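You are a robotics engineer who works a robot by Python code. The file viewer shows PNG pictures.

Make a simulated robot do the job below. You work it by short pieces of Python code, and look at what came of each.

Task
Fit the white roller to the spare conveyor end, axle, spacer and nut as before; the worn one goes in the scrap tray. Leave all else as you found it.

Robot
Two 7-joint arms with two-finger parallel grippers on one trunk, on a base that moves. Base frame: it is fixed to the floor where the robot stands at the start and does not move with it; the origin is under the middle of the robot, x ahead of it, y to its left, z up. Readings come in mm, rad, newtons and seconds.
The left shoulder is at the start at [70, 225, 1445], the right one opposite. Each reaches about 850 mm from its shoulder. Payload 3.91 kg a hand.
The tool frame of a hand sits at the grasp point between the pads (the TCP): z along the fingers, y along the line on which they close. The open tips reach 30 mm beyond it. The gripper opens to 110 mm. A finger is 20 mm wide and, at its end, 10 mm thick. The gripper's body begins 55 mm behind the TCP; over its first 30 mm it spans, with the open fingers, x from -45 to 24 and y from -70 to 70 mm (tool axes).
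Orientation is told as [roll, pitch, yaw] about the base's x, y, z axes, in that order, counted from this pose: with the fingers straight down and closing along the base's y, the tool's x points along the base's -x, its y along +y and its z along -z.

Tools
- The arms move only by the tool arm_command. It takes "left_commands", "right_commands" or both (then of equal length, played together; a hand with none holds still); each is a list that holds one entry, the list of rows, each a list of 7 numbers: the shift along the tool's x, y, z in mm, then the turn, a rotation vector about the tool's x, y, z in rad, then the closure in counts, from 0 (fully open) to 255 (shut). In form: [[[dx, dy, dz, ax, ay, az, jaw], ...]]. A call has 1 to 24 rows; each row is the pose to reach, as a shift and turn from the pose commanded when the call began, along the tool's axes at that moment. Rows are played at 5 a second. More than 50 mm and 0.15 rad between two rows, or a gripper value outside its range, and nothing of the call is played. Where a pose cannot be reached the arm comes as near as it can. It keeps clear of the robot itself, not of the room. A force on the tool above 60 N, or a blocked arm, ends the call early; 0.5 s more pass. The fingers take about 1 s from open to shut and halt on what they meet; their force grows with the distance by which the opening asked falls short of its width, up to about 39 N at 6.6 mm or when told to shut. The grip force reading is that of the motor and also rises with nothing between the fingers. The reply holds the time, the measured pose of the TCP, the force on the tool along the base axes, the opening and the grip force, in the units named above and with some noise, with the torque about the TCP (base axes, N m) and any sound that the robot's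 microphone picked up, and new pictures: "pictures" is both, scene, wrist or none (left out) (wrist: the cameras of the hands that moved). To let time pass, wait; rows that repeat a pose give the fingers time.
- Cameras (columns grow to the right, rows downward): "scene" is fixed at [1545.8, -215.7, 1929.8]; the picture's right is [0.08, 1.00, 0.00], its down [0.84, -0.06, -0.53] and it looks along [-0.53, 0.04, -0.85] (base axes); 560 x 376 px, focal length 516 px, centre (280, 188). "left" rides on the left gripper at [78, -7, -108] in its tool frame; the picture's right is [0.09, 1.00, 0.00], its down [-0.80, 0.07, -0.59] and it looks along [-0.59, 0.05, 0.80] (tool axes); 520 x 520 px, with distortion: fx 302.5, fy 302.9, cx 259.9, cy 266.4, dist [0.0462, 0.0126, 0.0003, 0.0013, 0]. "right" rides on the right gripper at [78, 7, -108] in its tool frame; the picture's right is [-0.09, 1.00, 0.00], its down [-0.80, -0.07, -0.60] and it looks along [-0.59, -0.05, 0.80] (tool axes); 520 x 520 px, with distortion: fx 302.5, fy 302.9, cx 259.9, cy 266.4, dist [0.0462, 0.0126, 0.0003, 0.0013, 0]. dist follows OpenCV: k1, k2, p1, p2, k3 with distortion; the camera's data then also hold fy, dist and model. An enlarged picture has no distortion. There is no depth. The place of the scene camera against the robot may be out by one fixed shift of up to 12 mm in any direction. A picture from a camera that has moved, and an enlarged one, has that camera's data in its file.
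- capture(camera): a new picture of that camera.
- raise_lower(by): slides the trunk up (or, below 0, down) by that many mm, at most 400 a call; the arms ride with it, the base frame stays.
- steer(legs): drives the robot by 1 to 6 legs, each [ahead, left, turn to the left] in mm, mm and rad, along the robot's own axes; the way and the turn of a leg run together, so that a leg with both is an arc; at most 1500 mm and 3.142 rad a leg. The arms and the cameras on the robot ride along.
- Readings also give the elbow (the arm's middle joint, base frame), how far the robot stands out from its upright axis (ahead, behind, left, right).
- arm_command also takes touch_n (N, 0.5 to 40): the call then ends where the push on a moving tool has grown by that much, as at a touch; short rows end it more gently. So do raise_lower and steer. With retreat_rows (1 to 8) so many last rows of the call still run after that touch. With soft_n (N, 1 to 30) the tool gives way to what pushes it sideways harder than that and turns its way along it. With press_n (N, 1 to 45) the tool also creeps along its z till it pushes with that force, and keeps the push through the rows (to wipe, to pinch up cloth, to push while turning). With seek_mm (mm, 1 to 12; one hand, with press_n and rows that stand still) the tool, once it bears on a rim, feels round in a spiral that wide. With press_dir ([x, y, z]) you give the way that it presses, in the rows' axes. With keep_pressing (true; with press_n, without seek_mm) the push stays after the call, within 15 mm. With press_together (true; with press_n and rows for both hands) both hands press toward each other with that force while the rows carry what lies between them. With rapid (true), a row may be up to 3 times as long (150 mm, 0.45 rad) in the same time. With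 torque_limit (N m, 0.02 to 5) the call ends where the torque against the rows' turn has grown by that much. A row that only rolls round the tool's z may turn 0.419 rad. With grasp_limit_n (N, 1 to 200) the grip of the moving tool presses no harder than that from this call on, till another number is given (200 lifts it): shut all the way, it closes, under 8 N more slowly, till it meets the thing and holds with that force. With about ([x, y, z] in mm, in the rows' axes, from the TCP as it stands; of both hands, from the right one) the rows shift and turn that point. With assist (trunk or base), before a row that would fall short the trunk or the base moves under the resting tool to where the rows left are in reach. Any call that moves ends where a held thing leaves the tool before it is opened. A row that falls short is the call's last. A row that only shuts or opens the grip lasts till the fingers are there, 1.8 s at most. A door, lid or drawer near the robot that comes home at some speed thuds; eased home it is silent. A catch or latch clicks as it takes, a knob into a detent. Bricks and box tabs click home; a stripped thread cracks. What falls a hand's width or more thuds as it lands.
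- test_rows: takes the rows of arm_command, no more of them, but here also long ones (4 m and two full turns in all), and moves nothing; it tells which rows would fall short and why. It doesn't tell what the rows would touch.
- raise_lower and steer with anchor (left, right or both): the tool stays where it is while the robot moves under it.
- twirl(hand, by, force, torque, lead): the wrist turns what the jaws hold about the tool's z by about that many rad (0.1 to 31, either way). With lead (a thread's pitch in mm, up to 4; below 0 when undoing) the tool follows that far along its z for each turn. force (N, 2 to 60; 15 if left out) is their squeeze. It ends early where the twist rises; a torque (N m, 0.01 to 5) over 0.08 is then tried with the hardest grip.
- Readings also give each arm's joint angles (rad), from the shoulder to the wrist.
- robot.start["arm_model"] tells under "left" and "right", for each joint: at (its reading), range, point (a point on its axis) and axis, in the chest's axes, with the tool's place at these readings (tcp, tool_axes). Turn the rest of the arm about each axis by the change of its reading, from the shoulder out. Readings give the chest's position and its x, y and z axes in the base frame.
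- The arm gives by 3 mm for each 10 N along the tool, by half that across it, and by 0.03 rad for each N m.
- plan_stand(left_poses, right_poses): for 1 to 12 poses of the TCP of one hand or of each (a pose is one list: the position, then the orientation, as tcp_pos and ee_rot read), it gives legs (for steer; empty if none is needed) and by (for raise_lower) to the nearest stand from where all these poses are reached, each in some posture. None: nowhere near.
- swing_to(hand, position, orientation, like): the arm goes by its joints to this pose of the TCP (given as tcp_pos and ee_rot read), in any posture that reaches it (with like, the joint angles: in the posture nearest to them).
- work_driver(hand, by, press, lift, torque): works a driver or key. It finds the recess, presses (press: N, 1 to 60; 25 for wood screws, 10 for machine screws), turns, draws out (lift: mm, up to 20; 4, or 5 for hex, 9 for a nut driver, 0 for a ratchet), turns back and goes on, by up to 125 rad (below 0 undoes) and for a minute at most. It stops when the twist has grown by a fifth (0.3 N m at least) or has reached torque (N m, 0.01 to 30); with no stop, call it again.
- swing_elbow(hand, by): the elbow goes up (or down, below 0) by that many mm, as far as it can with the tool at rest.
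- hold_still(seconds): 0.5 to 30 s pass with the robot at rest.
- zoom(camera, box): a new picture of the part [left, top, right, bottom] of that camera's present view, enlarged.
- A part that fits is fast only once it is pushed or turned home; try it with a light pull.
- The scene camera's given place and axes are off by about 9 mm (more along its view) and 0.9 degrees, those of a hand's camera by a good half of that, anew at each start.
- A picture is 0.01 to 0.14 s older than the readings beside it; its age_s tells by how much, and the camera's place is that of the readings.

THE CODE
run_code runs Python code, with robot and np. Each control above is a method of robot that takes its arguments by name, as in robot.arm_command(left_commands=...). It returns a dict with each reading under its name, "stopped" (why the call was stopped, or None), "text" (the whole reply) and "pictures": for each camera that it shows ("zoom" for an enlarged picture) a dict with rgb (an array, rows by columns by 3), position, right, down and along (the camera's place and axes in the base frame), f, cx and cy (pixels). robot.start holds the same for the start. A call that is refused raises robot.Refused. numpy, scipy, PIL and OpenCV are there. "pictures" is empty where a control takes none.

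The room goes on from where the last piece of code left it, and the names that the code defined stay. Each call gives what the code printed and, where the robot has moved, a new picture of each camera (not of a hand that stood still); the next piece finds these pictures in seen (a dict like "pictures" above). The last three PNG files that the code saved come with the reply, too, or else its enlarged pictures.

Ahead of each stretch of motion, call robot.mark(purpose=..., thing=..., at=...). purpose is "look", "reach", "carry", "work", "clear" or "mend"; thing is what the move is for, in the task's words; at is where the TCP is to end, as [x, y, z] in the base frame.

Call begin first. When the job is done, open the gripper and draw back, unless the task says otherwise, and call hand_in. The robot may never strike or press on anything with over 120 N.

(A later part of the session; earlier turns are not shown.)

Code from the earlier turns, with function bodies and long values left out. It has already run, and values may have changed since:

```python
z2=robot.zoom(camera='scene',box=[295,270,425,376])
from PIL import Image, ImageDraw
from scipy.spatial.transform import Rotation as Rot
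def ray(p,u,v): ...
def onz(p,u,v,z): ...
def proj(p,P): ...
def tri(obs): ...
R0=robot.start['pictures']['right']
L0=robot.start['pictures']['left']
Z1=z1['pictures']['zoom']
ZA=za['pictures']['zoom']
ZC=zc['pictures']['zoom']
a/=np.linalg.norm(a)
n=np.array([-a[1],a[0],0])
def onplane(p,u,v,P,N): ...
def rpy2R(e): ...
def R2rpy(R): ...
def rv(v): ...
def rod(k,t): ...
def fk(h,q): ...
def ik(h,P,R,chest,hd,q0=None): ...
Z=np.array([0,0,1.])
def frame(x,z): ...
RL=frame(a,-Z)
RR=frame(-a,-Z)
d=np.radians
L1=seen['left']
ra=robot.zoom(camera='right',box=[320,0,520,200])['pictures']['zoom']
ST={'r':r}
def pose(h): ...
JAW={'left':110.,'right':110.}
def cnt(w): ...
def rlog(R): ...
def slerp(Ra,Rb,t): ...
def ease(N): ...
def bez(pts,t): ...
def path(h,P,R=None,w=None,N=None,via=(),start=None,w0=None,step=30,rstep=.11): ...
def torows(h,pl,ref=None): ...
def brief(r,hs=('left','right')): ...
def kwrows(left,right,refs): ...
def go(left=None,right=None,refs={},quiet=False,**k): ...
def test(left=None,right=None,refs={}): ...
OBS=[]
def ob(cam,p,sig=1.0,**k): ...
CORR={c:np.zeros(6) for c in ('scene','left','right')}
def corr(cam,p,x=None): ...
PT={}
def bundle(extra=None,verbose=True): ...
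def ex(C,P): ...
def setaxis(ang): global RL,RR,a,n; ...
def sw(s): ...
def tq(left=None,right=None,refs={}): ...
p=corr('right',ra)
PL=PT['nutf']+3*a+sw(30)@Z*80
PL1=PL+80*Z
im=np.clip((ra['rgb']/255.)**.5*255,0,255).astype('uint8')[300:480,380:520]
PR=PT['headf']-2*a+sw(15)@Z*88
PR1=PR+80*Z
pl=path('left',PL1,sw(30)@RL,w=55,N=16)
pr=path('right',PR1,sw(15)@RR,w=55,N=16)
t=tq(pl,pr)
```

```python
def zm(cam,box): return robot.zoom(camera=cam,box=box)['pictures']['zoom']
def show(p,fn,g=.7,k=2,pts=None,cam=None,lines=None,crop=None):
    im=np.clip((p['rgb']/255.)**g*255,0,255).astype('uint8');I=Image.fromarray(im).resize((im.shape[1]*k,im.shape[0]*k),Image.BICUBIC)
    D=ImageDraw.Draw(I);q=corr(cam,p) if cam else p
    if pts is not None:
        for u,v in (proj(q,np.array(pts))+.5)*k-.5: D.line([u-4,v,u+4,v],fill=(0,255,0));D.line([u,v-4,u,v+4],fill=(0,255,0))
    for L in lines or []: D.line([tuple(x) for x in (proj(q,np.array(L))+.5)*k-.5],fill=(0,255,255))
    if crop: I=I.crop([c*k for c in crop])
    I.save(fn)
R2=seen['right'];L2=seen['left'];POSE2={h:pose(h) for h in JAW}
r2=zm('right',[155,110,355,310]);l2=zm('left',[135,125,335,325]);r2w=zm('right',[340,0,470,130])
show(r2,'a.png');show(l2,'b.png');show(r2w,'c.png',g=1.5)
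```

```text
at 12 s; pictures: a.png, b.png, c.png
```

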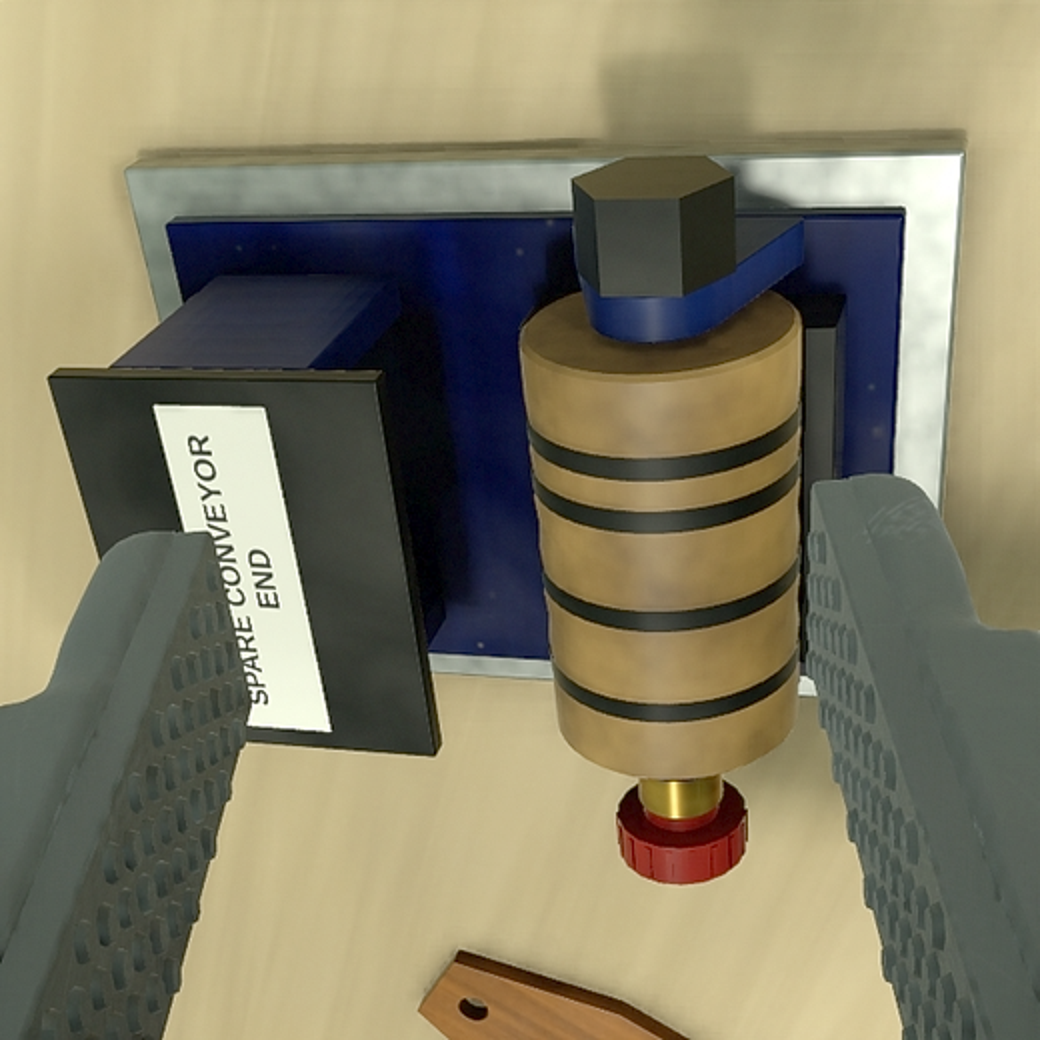

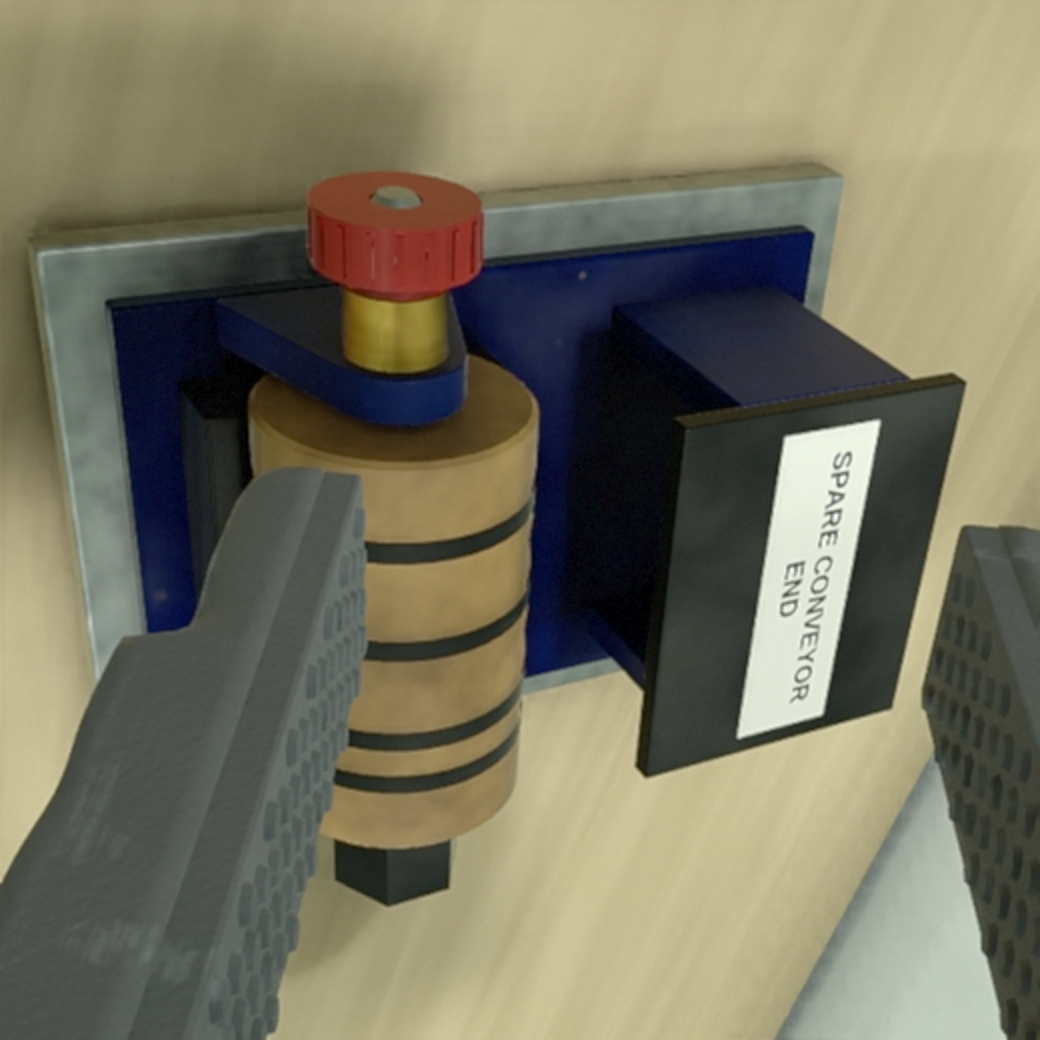

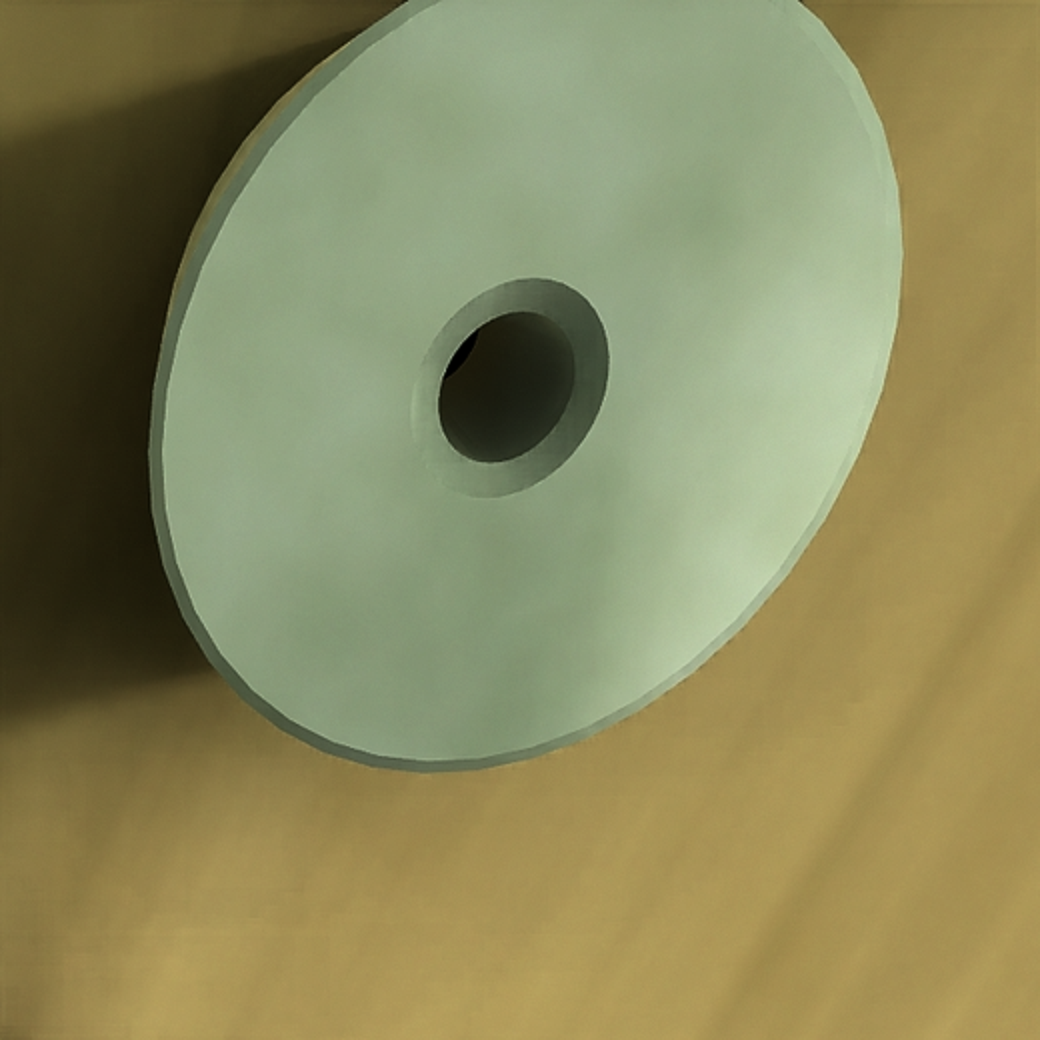

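```python
def ob2(cam,p,sig=1.0,**k): ob(cam,p,sig,**{nm:(u/2-.25,v/2-.25) for nm,(u,v) in k.items()})
ob2('right',r2,1.2,lHf=(153,405),lHn=(265,407),lNn=(331,731),bHf=(49,377),bHn=(377,381),bNn=(435,755),c3=(125,169),c0=(965,152),hm30=(592,199),h30=(680,198),h90=(735,178),headf=(652,177),hi30=(683,296),him30=(599,296))
ob2('left',l2,1.2,lNn=(784,436),lNf=(881,419),lHn=(737,739),lHf=(823,716),bNn=(686,428),bNf=(966,383),bHn=(646,776),bHf=(893,708),c1=(33,250),c2=(843,178),nutf=(395,201),h30=(388,906),hm30=(450,888),h90=(335,879))
ob2('right',r2w,2,wtop=(510,388))
ob('scene',Z1,1.5,lHn=(189,154),lHf=(158,175),lNf=(227,271),lNn=(258,247),bHn=(217,127),bHf=(124,192),bNf=(203,303),bNn=(296,233))
ob('scene',ZA,3,h30=(217,85),hm30=(171,116),hi30=(249,137),him30=(204,170))
ob('right',ra,1.5,h30=(473.8,378.8),h90=(448.8,338.6),hm30=(467.6,433.5))
FT=[('right',r2,(210,533),-1),('right',r2,(812,483),1),('left',l2,(360,476),-1),('left',l2,(967,527),1)]
def ex2(C,P):
    res=ex(C,P);u=P['c1']-P['c0'];u/=np.linalg.norm(u)
    for A,B in(('h30','hi30'),('hm30','him30')): res+=list(np.cross(P[B]-P[A],u)/.1)
    for g in(('lHf','lHn','lNn','lNf'),('bHf','bHn','bNn','bNf')): res+=[(P[k][2]-P[g[0]][2])/.1 for k in g[1:]]
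    T={}
    for h,p,(u_,v_),sg in FT:
        P0,R0_=POSE2[h];T[h,sg]=R0_.T@(onplane(corr(h,p,C[h]),u_/2-.25,v_/2-.25,P0+30*R0_[:,2],R0_[:,2])-P0)
    ex2.T=T
    for h in JAW: res+=[(T[h,1][1]+T[h,-1][1])/.6,(T[h,1][0]-T[h,-1][0])/.5]
    res+=[(T['left',1][0]+T['left',-1][0]-T['right',1][0]-T['right',-1][0])/.8,((T['left',1]-T['left',-1])-(T['right',1]-T['right',-1]))[1]/.6]
    return res
s=bundle(ex2);print(ex2.T)
for A,B in [('c0','c1'),('c3','c2'),('bHn','bNn'),('bHf','bNf'),('headf','nutf'),('c3','c0'),('c2','c1')]:
    v=PT[B]-PT[A];print(A,B,np.linalg.norm(v),np.degrees(np.arctan2(v[1],v[0])))
```

```text
cost 34.15602577400963
scene [ 0.013 -0.     0.009 -2.325 -3.663 14.208]
left [ 0.004  0.008 -0.003 -1.233 -6.025  8.238]
right [-0.005 -0.002 -0.     2.918 -1.605  8.419]
bHf [1174.495 -356.393  866.35 ]
bHn [1139.059 -301.764  866.342]
bNf [1241.284 -312.741  866.353]
bNn [1206.16  -258.268  866.352]
c0 [1070.107 -232.2    805.01 ]
c1 [1170.207 -166.871  805.   ]
c2 [1263.154 -309.803  805.024]
c3 [1163.165 -375.277  805.018]
h30 [1087.779 -272.47   854.547]
h90 [1084.167 -266.483  842.368]
headf [1091.052 -278.02   843.485]
hi30 [1100.93  -263.906  854.548]
him30 [1108.566 -275.768  855.157]
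hm30 [1095.386 -284.36   855.155]
lHf [1166.727 -336.338  867.484]
lHn [1154.66  -317.6    867.482]
lNf [1226.084 -297.774  867.484]
lNn [1213.82  -279.145  867.478]
nutf [1211.863 -199.448  843.508]
tc [ 858.781 -548.929  795.994]
wtop [ 995.518 -241.512  881.179]
{('right', -1): array([ 12.242, -27.327,  30.   ]), ('right', 1): array([12.427, 27.049, 30.   ]), ('left', -1): array([ 12.639, -27.625,  30.   ]), ('left', 1): array([12.552, 28.081, 30.   ])}
c0 c1 119.53183297757337 33.129489422128245
c3 c2 119.51816378375428 33.217394777106065
bHn bNn 79.96498499322774 32.95160489638703
bHf bNf 79.78931078571755 33.16792562569583
headf nutf 144.1146480706553 33.039005759802855
c3 c0 170.67799871011312 123.04031362784721
c2 c1 170.49465324625035 123.03557693580017
at 12 s; pictures: none, as the robot has not moved
```

```python
robot.mark(purpose='reach',thing='nut and axle head',at=PL.tolist())
r=robot.raise_lower(by=-80);ST['r']=r;brief(r);print(r['chest position'])
POSE3={h:pose(h) for h in JAW}
r3=zm('right',[110,130,380,400]);l3=zm('left',[130,130,400,400]);R3=robot.capture(camera='right')['pictures']['right'];L3=robot.capture(camera='left')['pictures']['left']
r3w=zm('right',[360,0,520,160])
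show(r3,'a.png');show(l3,'b.png');show(r3w,'c.png',g=1.5)
```

```text
t=13.3 stopped=None
 left: pos [1192.9, -159.2, 922.9] rot [0.519, -0.003, -2.566] F [0.1, -0.6, -0.3] T [0.01, -0.02, -0.01] w 54.0 g 0.1
 right: pos [1075.9, -258.4, 937.2] rot [-0.257, -0.002, 0.575] F [0.6, -1.6, 0.6] T [0.01, 0.03, -0.01] w 54.0 g 0.1
[1058.1, 254.8, 1357.6]
at 13 s; pictures: scene, right, left, a.png, b.png, c.png
```

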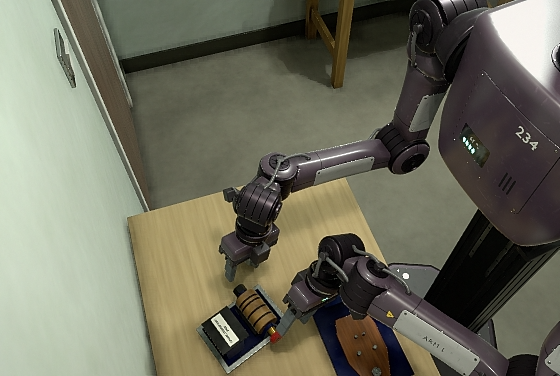

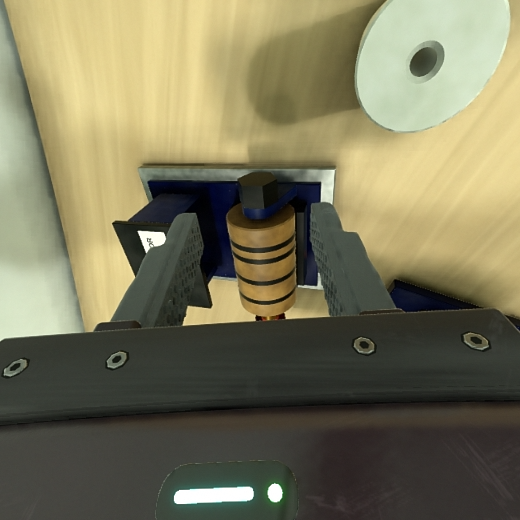

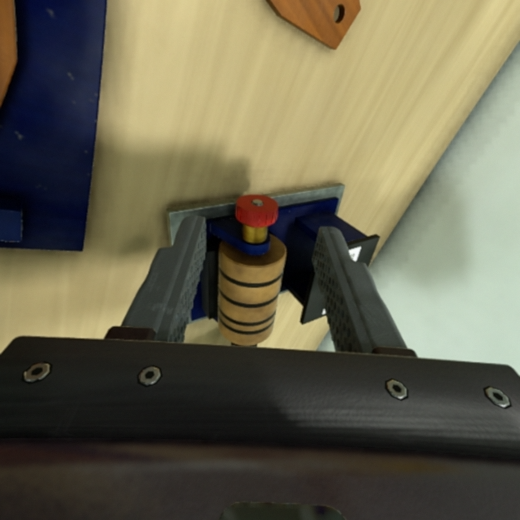

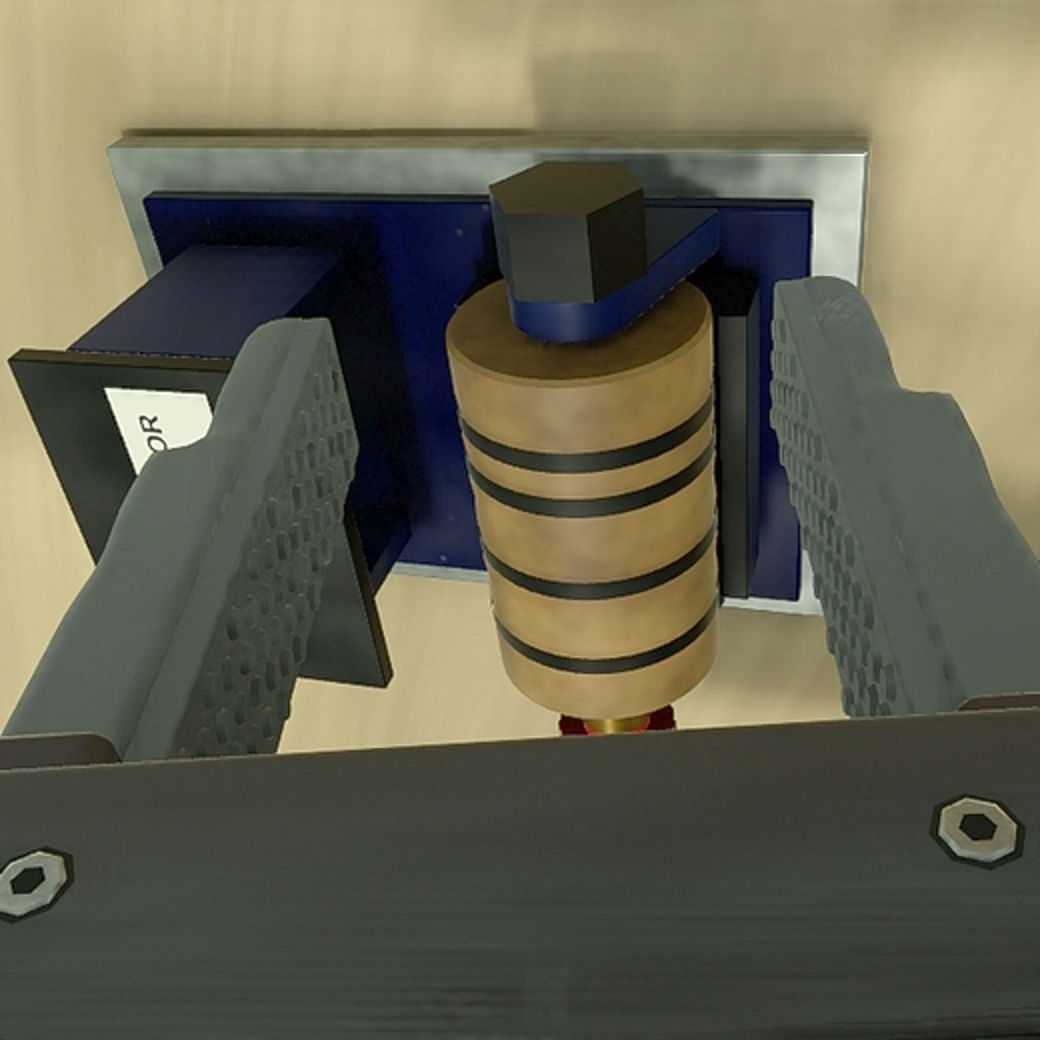

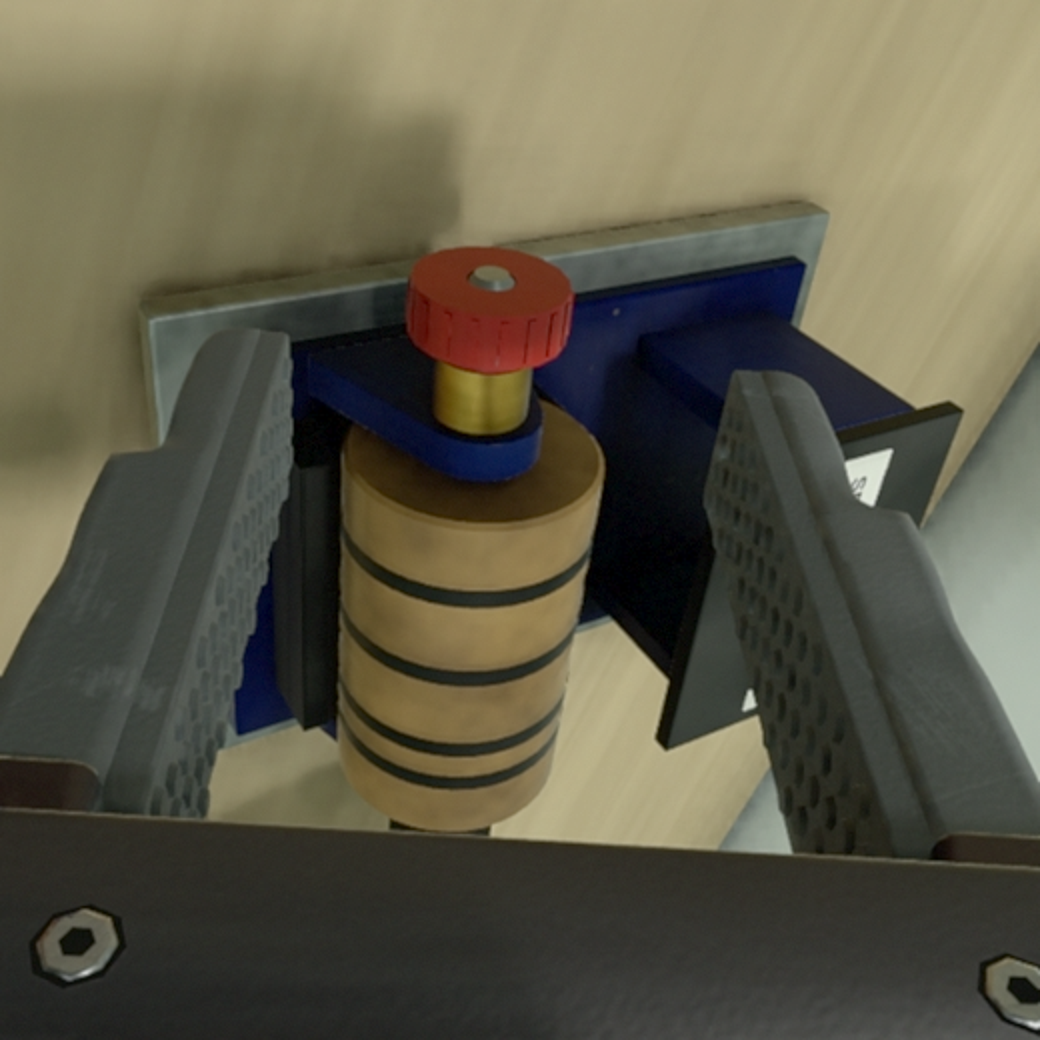

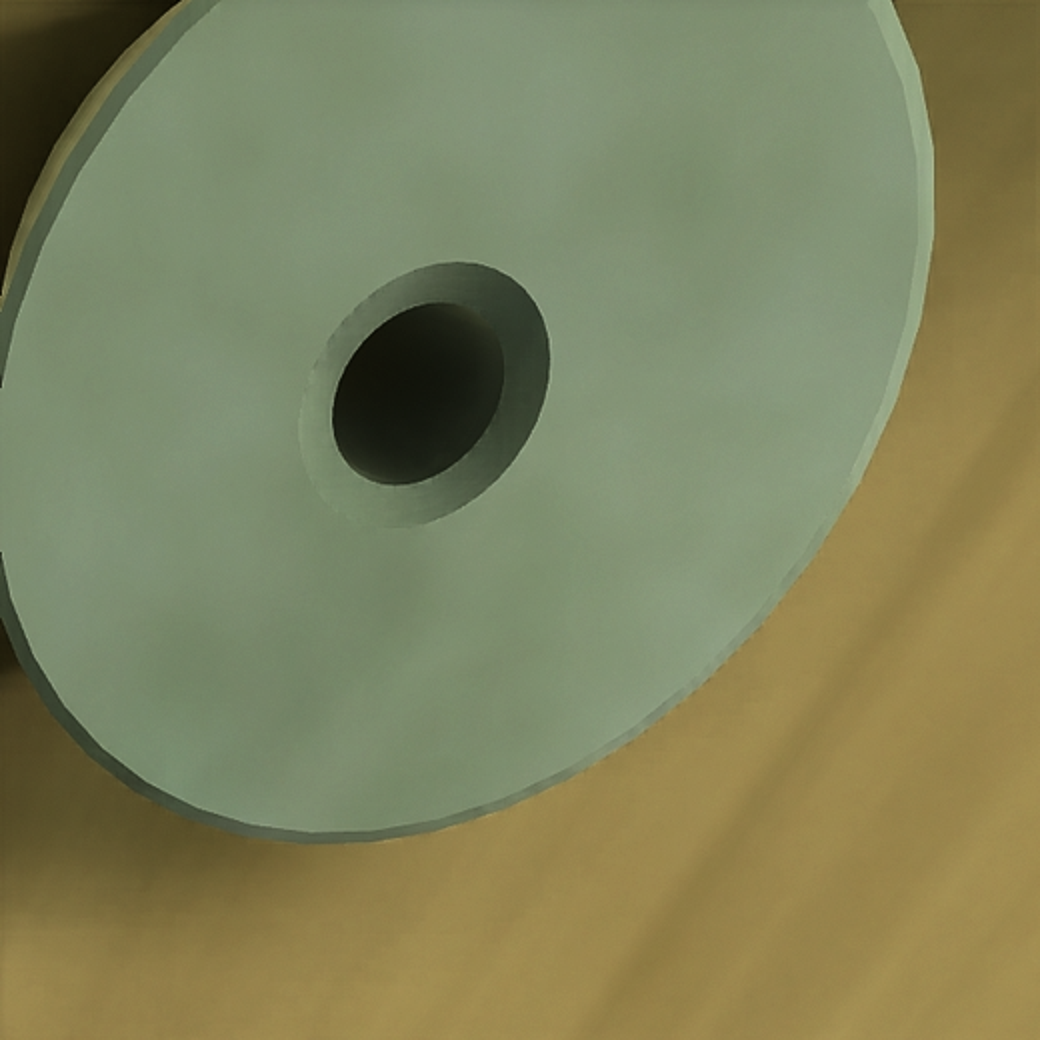

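```python
ob2('right',r3,1.0,lHf=(104,388),lHn=(207,394),bHf=(9,360),bNn=(386,688),c3=(107,150),c0=(869,153),hm30=(503,213),h30=(587,213),h90=(644,187),headf=(565,186),hi30=(595,303),him30=(516,300),pHf=(143,198),pHn=(813,208),t3=(122,134),t0=(869,138))
ob2('right',r2,1.2,pHf=(166,223),pHn=(904,212))
ob2('left',l3,1.0,lNf=(893,449),bNf=(963,410),bHn=(666,750),c1=(145,320),c2=(830,212),nutf=(492,280),pNf=(806,264),t1=(139,302),t2=(807,200))
ob2('left',l2,1.2,pNf=(813,233),t2=(818,163))
ob2('right',r3w,2,wtop=(424,395))
def ex3(C,P):
    res=ex2(C,P)
    for i in range(4): res+=list((P[f't{i}']-P[f'c{i}'])[:2]/.3)+[(P[f't{i}'][2]-P['tc'][2])/.2]
    res.append((P['pNf'][2]-P['pHf'][2])/.1);res.append((P['pHn'][2]-P['pHf'][2])/.1)
    return res
s=bundle(ex3);print(ex2.T)
for i,o in enumerate(OBS):
    e=s.fun[2*i:2*i+2]
    if np.linalg.norm(e)>1.5: print(o[0],o[1]['position'],o[2],e)
cov=np.linalg.inv(s.jac.T@s.jac);print(np.sqrt(np.diag(cov))[:24])
for A,B in [('c0','c1'),('c3','c2'),('bHn','bNn'),('bHf','bNf'),('headf','nutf'),('c3','c0'),('c2','c1')]:
    v=PT[B]-PT[A];print(A,B,np.linalg.norm(v),np.degrees(np.arctan2(v[1],v[0])))
for h,p in (('left',l3),('right',r3)):
    P0,R0_=POSE3[h];print(h,R0_.T@(p['position']-P0),R0_.T@p['along'],R0_.T@(corr(h,p)['position']-P0))
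```

```text
cost 58.70910677258998
scene [ 0.015 -0.001  0.007 -1.057 -3.13  11.885]
left [ 0.001  0.012  0.001 -2.304 -5.862  5.936]
right [-0.013  0.    -0.001  2.493 -2.405  6.486]
bHf [1174.395 -355.468  868.652]
bHn [1139.098 -301.053  868.623]
bNf [1241.251 -311.998  868.658]
bNn [1206.233 -257.327  868.662]
c0 [1070.174 -231.8    807.762]
c1 [1170.67  -166.282  807.708]
c2 [1263.427 -308.516  807.849]
c3 [1163.029 -374.219  807.759]
h30 [1087.413 -271.775  856.409]
h90 [1083.907 -265.82   844.074]
headf [1090.591 -277.426  845.964]
hi30 [1100.872 -263.012  856.409]
him30 [1108.46  -275.017  857.104]
hm30 [1095.11  -283.722  857.107]
lHf [1166.629 -335.495  869.757]
lHn [1154.414 -316.656  869.75 ]
lNf [1226.046 -296.927  869.757]
lNn [1213.708 -278.17   869.747]
nutf [1212.08  -198.305  846.03 ]
pHf [1164.268 -360.279  815.123]
pHn [1082.38  -235.405  815.124]
pNf [1249.792 -304.212  815.123]
t0 [1070.336 -231.884  800.148]
t1 [1170.821 -166.684  800.197]
t2 [1263.425 -308.342  800.064]
t3 [1162.897 -374.465  800.137]
tc [ 859.777 -548.043  800.131]
wtop [ 995.153 -241.259  882.667]
{('right', -1): array([ 12.233, -27.78 ,  30.   ]), ('right', 1): array([12.538, 27.245, 30.   ]), ('left', -1): array([ 12.415, -28.359,  30.   ]), ('left', 1): array([12.15 , 28.304, 30.   ])}
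right [ 916.  -254.4 1074.6] c3 [-1.493  0.927]
right [ 916.  -254.4 1074.6] c0 [1.776 0.948]
right [ 991.1 -271.8 1121.9] bHn [-0.846  1.38 ]
left [1228.   -65.6 1093.3] c1 [1.788 0.356]
scene [1545.8 -215.7 1929.8] bNf [-0.974 -1.272]
scene [1545.8 -215.7 1929.8] hm30 [-1.761  1.132]
scene [1545.8 -215.7 1929.8] hi30 [ 2.337 -0.08 ]
left [1228.1  -66.8 1013.1] t1 [-1.779 -0.246]
[0.003 0.003 0.003 4.098 4.091 3.526 0.002 0.002 0.002 0.516 0.663 1.065 0.002 0.002 0.002 0.398 0.582 0.921 0.48  0.571 0.985 0.409 0.507 0.987]
c0 c1 119.96667160589239 33.10184453238555
c3 c2 119.98659990848566 33.20155642318613
bHn bNn 80.1197967218065 33.076534679032136
bHf bNf 79.74627215326893 33.03191550480098
headf nutf 144.98185690198818 33.074512392740424
c3 c0 170.01589226243502 123.10360223774597
c2 c1 169.80713955025493 123.11025980528518
left [  79.554   -5.808 -107.472] [-0.592  0.05   0.804] [ 80.534  -8.222 -99.219]
right [  76.719    7.237 -110.937] [-0.593 -0.055  0.803] [  74.574    9.533 -104.29 ]
at 13 s; pictures: none, as the robot has not moved
```

```python
for h,ps in (('left',[(robot.start,L0),(None,L1),(POSE2,L2),(POSE2,l2),(POSE3,l3),(POSE3,L3),(POSE3,seen['left'])]),('right',[(robot.start,R0),(POSE2,R2),(POSE2,r2),(POSE3,r3),(POSE3,R3),(POSE3,seen['right'])])):
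    for S,p in ps:
        if S is None: continue
        P0,R0_=S[h] if h in S else (np.array(S[h+'_tcp_pos']),rpy2R(S[h+'_ee_rot']))
        print(h,p['position'],R0_.T@(p['position']-P0),np.round(R0_.T@p['along'],4).tolist(),np.round(R0_.T@p['right'],4).tolist())
setaxis(33.1)
O=(PT['c0']+PT['c1'])/2;O=O+n*(((PT['nutf']+PT['headf'])/2-O)@n);O[2]=846.0
def W(P): P=np.array(P)-O;return np.array([P@a,P@n,P[2]])
def Pw(x,y=0,z=0): return O+x*a+y*n+z*Z
print(O)
for k in PT: print(k,W(PT[k]))
def circ(x,r_,y=0,z=0): return [Pw(x,y+r_*np.sin(t),z+r_*np.cos(t)) for t in np.linspace(0,2*np.pi,49)]
l3z=zm('left',[205,180,305,280]);r3z=zm('right',[215,160,325,270])
show(l3z,'a.png',cam='left',g=.55,lines=[circ(77.5,15),circ(67.5,15),circ(50,8),circ(50,12),circ(42,12),circ(40,25),circ(77.5,4)])
show(r3z,'b.png',cam='right',g=.55,lines=[circ(-67.5,13.9),circ(-51,13.9),circ(-42,12),circ(-40,25)])
show(ZC,'c.png',g=.4)
```

```text
left [ 400.8  120.8 1035.5] [  76.831   -6.723 -107.87 ] [-0.5928, 0.0505, 0.8038] [0.0867, 0.9962, 0.0013]
left [1228.   -65.6 1093.3] [  80.96    -7.042 -109.123] [-0.5941, 0.051, 0.8027] [0.0873, 0.9962, 0.0013]
left [1228.   -65.6 1093.3] [  80.96    -7.042 -109.123] [-0.5941, 0.051, 0.8027] [0.0873, 0.9962, 0.0013]
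left [1228.1  -66.8 1013.1] [  79.554   -5.808 -107.472] [-0.5922, 0.0502, 0.8042] [0.087, 0.9962, 0.0019]
left [1228.1  -66.8 1013.1] [  79.554   -5.808 -107.472] [-0.5922, 0.0502, 0.8042] [0.087, 0.9962, 0.0019]
left [1228.1  -66.8 1013.1] [  79.554   -5.808 -107.472] [-0.5922, 0.0502, 0.8042] [0.087, 0.9962, 0.0019]
right [ 430.8 -311.5 1073. ] [  77.109    5.4   -108.523] [-0.5927, -0.0514, 0.8038] [-0.0874, 0.9962, -0.0006]
right [ 991.1 -271.8 1121.9] [  79.398    6.677 -107.693] [-0.5936, -0.0524, 0.8031] [-0.0869, 0.9962, 0.0007]
right [ 991.1 -271.8 1121.9] [  79.398    6.677 -107.693] [-0.5936, -0.0524, 0.8031] [-0.0869, 0.9962, 0.0007]
right [ 992.2 -270.7 1042.5] [  76.719    7.237 -110.937] [-0.5929, -0.055, 0.8034] [-0.09, 0.996, 0.0019]
right [ 992.2 -270.7 1042.5] [  76.719    7.237 -110.937] [-0.5929, -0.055, 0.8034] [-0.09, 0.996, 0.0019]
right [ 992.2 -270.7 1042.5] [  76.719    7.237 -110.937] [-0.5929, -0.055, 0.8034] [-0.09, 0.996, 0.0019]
[1147.403 -240.43   846.   ]
c0 [-59.983  49.404 -38.238]
c1 [ 59.983  49.408 -38.292]
c2 [  60.014 -120.399  -38.151]
c3 [ -59.973 -120.612  -38.241]
headf [-67.796   0.032  -0.036]
nutf [77.186 -0.032  0.03 ]
tc [-408.938 -100.62   -45.869]
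wtop [-127.995   82.449   36.667]
bHf [ -40.211 -111.11    22.652]
bHn [-40.064 -46.25   22.623]
bNf [  39.535 -111.205   22.658]
bNn [ 40.056 -46.283  22.662]
h30 [-67.373   6.502  10.409]
h90 [-67.057  13.405  -1.926]
hi30 [-51.312   6.493  10.409]
him30 [-51.511  -7.708  11.104]
hm30 [-67.449  -7.71   11.107]
lHf [-35.81  -90.138  23.757]
lHn [-35.753 -67.685  23.75 ]
lNf [ 35.028 -90.276  23.757]
lNn [ 34.935 -67.825  23.747]
pHf [ -51.322 -109.61   -30.877]
pHn [-51.727  39.719 -30.876]
pNf [  50.941 -109.347  -30.877]
t0 [-59.894  49.245 -45.852]
t1 [ 59.89   48.989 -45.803]
t2 [  60.107 -120.252  -45.936]
t3 [ -60.217 -120.745  -45.863]
at 13 s; pictures: a.png, b.png, c.png
```

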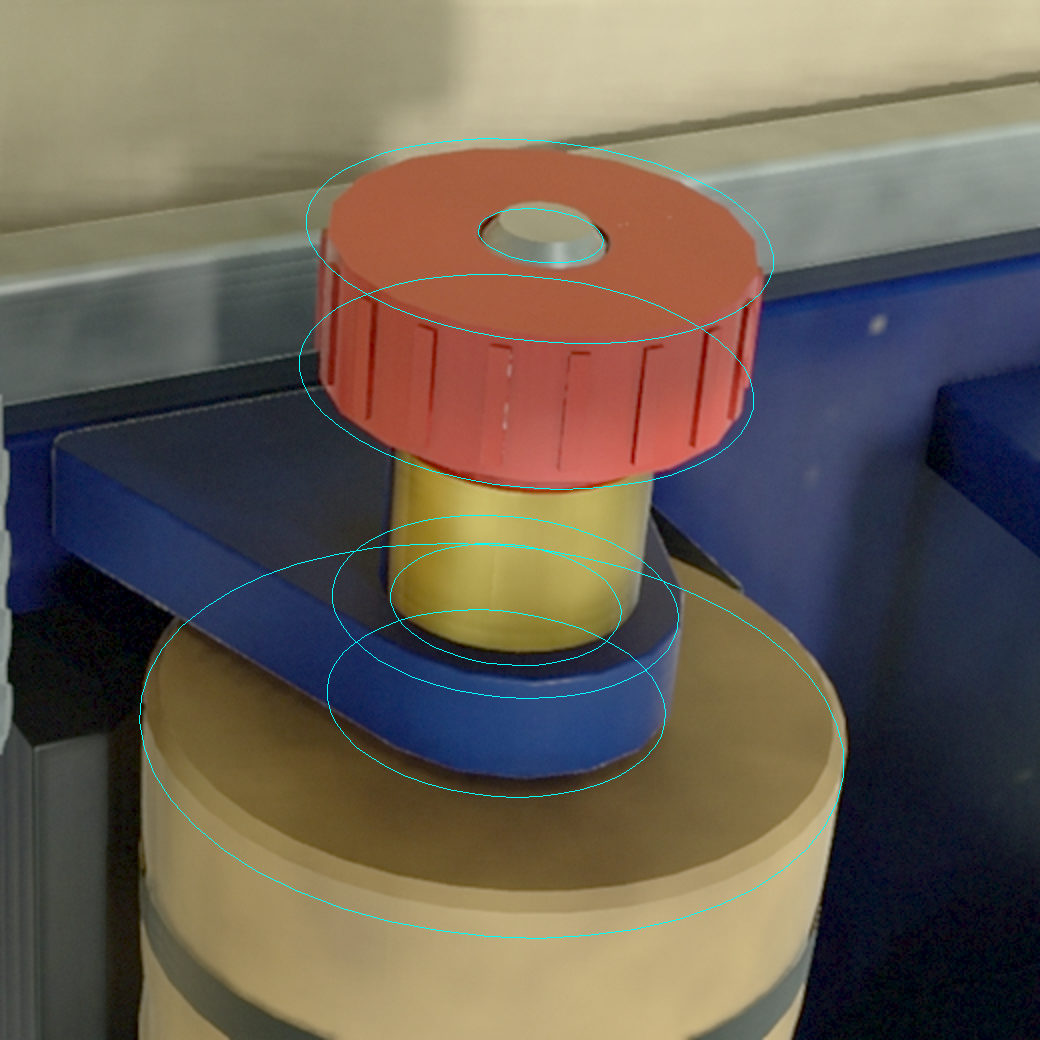

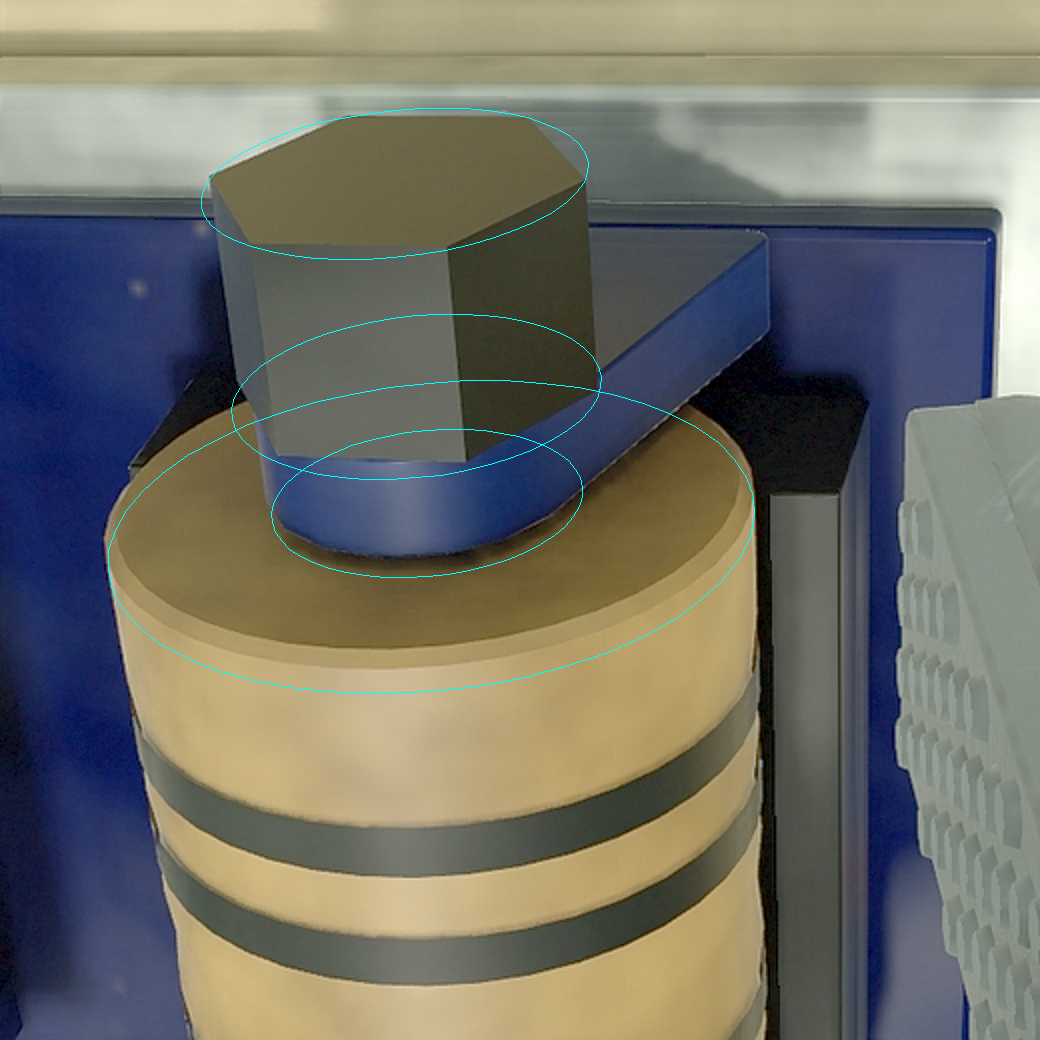

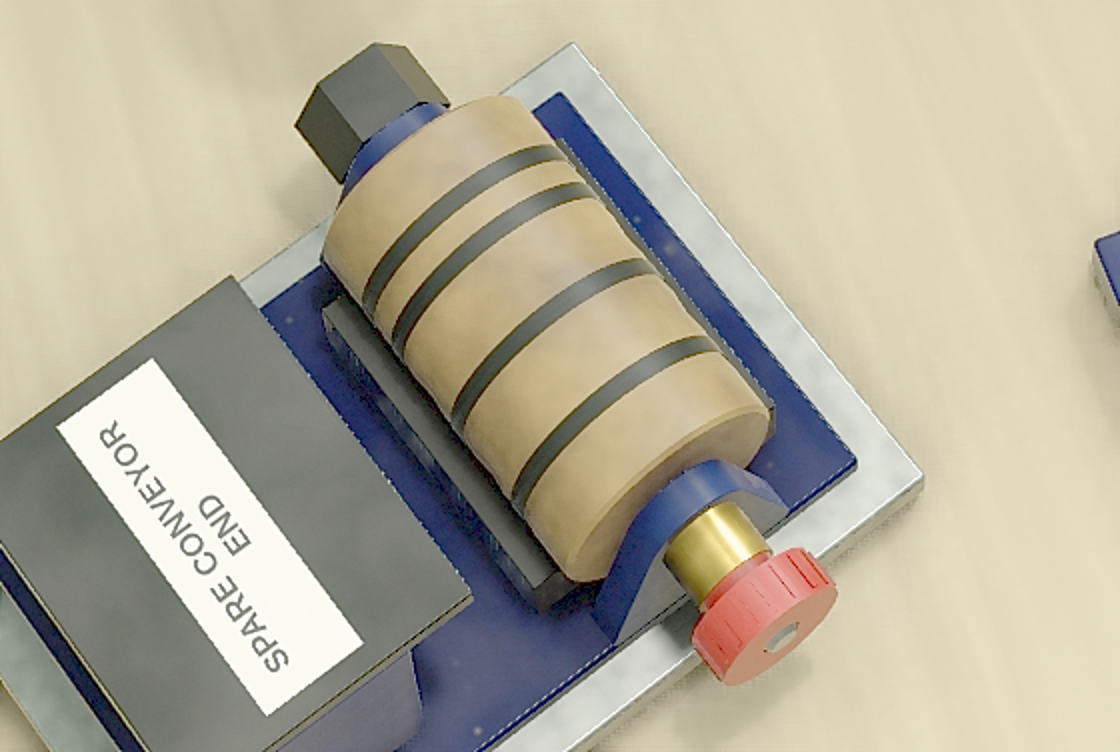

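```python
MNT={}
for h,sg in (('left',-1),('right',1)):
    Rz=rod([0,0,1],sg*d(5));al=np.array([-0.5949,0,0.8038]);al/=np.linalg.norm(al);ri=np.array([0,1.,0])
    MNT[h]=(Rz@np.array([78,0,-108.]),Rz@np.c_[ri,np.cross(al,ri),al])
def cpose(h,p):
    M=np.c_[p['right'],p['down'],p['along']];R=Rot.from_matrix(M@MNT[h][1].T).as_matrix();return np.array(p['position'])-R@MNT[h][0],R
def cap(h): return robot.capture(camera=h)['pictures'][h]
for h,p,Pc,Rc in (('left',L2,PL1,sw(30)@RL),('right',R2,PR1,sw(15)@RR),('left',L3,PL,sw(30)@RL),('right',R3,PR,sw(15)@RR)):
    P,R=cpose(h,p);print(h,P,P-Pc,rlog(R@Rc.T))
for h,p,qs in (('right',r3,[(330,319),(359,443),(775,281),(770,402)]),('left',l3,[(290,335),(293,457),(733,371),(703,497)])):
    P0,R0_=cpose(h,p)
    for z in (26,30,34): print(h,z,[(R0_.T@(onplane(corr(h,p),u/2,v/2,P0+z*R0_[:,2],R0_[:,2])-P0))[:2] for u,v in qs])
Z2=z2['pictures']['zoom']
X,e=tri([(corr('left',L3),83,250),(corr('left',L2),72,199),(corr('right',R2),388,238),(corr('scene',Z2),93,116)]);print('jig corner',W(X),e)
X,e=tri([(corr('left',L3),22,241),(corr('left',L2),22,184),(corr('right',R2),402,275),(corr('scene',Z2),147,108)]);print('jig block',W(X),e)
show(R2,'a.png',g=.5,k=4,crop=[340,200,520,330]);show(L2,'b.png',g=.5,k=4,crop=[0,60,130,230])
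```

```text
left [1194.764 -157.654 1002.915] [1.721 3.796 1.231] [ 0.005  0.006 -0.003]
right [1075.118 -257.952 1019.444] [-0.181  0.367  2.085] [ 0.005 -0.    -0.002]
left [1195.025 -158.963  922.768] [1.982 2.487 1.084] [ 0.004  0.006 -0.002]
right [1076.327 -257.204  940.086] [1.027 1.116 2.728] [ 0.004 -0.001 -0.005]
right 26 [array([ 12.634, -26.147]), array([ -5.182, -26.19 ]), array([13.024, 26.993]), array([-3.542, 26.623])]
right 30 [array([ 10.657, -27.255]), array([ -7.718, -27.298]), array([11.059, 27.555]), array([-6.027, 27.173])]
right 34 [array([  8.681, -28.362]), array([-10.254, -28.407]), array([ 9.095, 28.117]), array([-8.512, 27.723])]
left 26 [array([ 12.139, -26.818]), array([ -5.137, -26.653]), array([12.013, 26.594]), array([-6.74 , 26.606])]
left 30 [array([ 10.022, -27.378]), array([ -7.803, -27.208]), array([ 9.892, 27.733]), array([-9.457, 27.745])]
left 34 [array([  7.905, -27.939]), array([-10.47 , -27.764]), array([ 7.771, 28.871]), array([-12.174,  28.884])]
jig corner [ 43.746 106.604 -36.322] [0.9625107669738814, 0.44549581272447825, 0.4672928062657157, 1.5338471960355924]
jig block [ 70.228 127.624  -7.888] [1.7353727782370596, 2.568776889552363, 5.105297460532801, 3.2224519677026926]
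at 13 s; pictures: a.png, b.png
```

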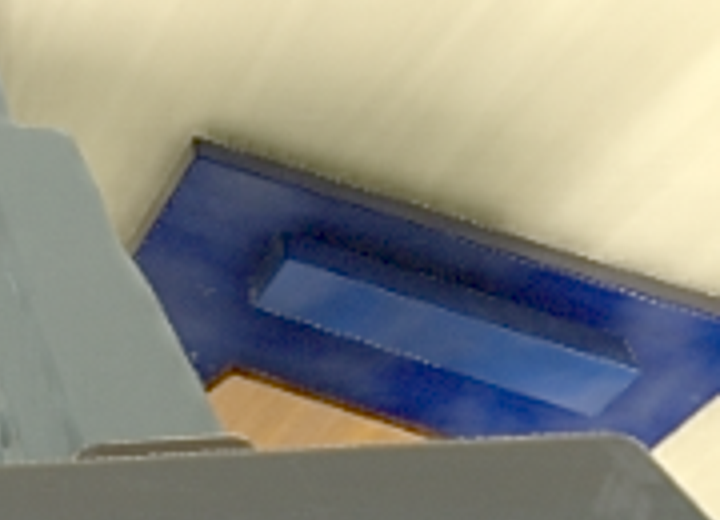

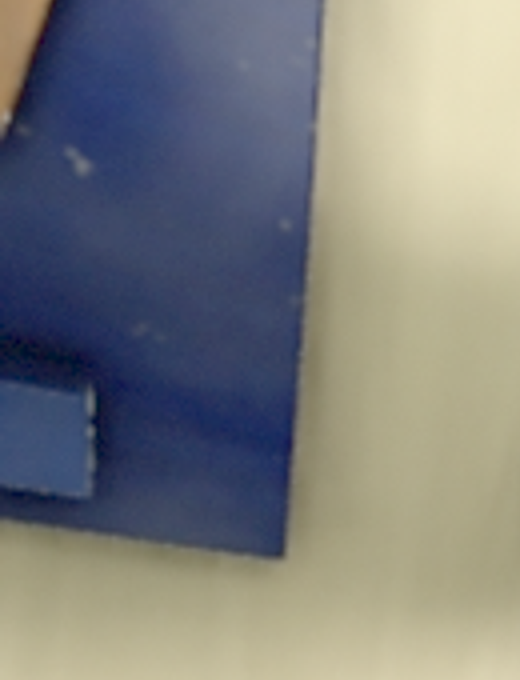

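```python
POSE2={'left':cpose('left',l2),'right':cpose('right',r2)}
def ex4(C,P):
    res=ex3(C,P);T=ex2.T
    return res+[(T[k][0]-10)/1.0 for k in T]
s=bundle(ex4,verbose=False);print(s.cost,CORR,ex2.T)
O=(PT['c0']+PT['c1'])/2;O=O+n*(((PT['nutf']+PT['headf'])/2-O)@n);O[2]=PT['nutf'][2];print(O,PT['t0'],W(PT['nutf']),W(PT['headf']))
def pose(h): return cpose(h,cap(h))
def Lp(x,s_,zo=18,y=0,z=0): return Pw(x,y,z)+sw(s_)@Z*zo,sw(s_)@RL
def Rp(x,s_,zo=18,y=0,z=0): return Pw(x,y,z)+sw(s_)@Z*zo,sw(s_)@RR
pl=path('left',*Lp(72.5,55),w=40,N=10,via=[Lp(74,50,60)[0]]);pr=path('right',*Rp(-65,31),w=38,N=10,via=[Rp(-66,28,55)[0]])
t=tq(pl,pr);print(t)
robot.mark(purpose='reach',thing='nut and axle head',at=pl[-1][0].tolist())
if 'every row' in t:
    r=go(pl,pr)
    for h,q in (('left',pl),('right',pr)):
        P,R=pose(h);print(h,W(P)-W(q[-1][0]),W(r[h+'_tcp_pos'])-W(q[-1][0]),rlog(R@q[-1][1].T),r[h+'_joint angles'])
    l4=zm('left',[190,170,330,310]);r4=zm('right',[190,170,330,310])
    show(l4,'a.png',cam='left',g=.6,lines=[circ(77.3,14),circ(67.3,14),circ(51.3,8.5),circ(51.3,12),circ(41.5,25),circ(77.3,4)])
    show(r4,'b.png',cam='right',g=.6,lines=[circ(-67.3,13.9),circ(-51.3,13.9),circ(-43.3,12),circ(-41.5,25)])
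```

```text
57.274032635439156 {'scene': array([ 0.015, -0.001,  0.006, -0.694, -3.251, 11.053]), 'left': array([ 0.001,  0.014,  0.   , -2.733, -5.979,  5.371]), 'right': array([-0.013,  0.001, -0.002,  2.26 , -1.993,  6.095])} {('right', -1): array([ 10.194, -27.873,  30.   ]), ('right', 1): array([10.542, 27.476, 30.   ]), ('left', -1): array([ 10.199, -28.046,  30.   ]), ('left', 1): array([ 9.927, 28.275, 30.   ])}
[1147.437 -240.208  846.445] [1070.344 -231.758  800.522] [77.31   0.068  0.   ] [-67.817  -0.068  -0.047]
every row is in reach
t=15.9 stopped=None
 left: pos [1198.6, -187.3, 856.5] rot [0.961, 0.003, -2.562] F [0.7, -0.3, 0.6] T [0.03, 0.0, 0.02] w 40.8 g 0.0
 right: pos [1087.5, -268.4, 860.7] rot [-0.544, -0.001, 0.58] F [-0.8, 0.5, 0.8] T [0.01, -0.04, -0.01] w 38.9 g 0.1
 left joints allow a turn about the tool's z of: [3.142, -4.189]
 right joints allow a turn about the tool's z of: [1.396, -3.84]
left [-0.539  0.692 -0.654] [-0.747  1.637 -0.269] [ 0.001 -0.003 -0.   ] [0.923, 0.11, -2.028, 1.353, -0.031, -1.428, 0.618]
right [-0.851  1.862 -0.238] [-0.606 -0.156 -1.174] [-0.005 -0.003  0.   ] [-0.024, 0.353, -0.37, 1.66, -0.304, -0.934, -1.005]
at 16 s; pictures: scene, right, left, a.png, b.png
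```

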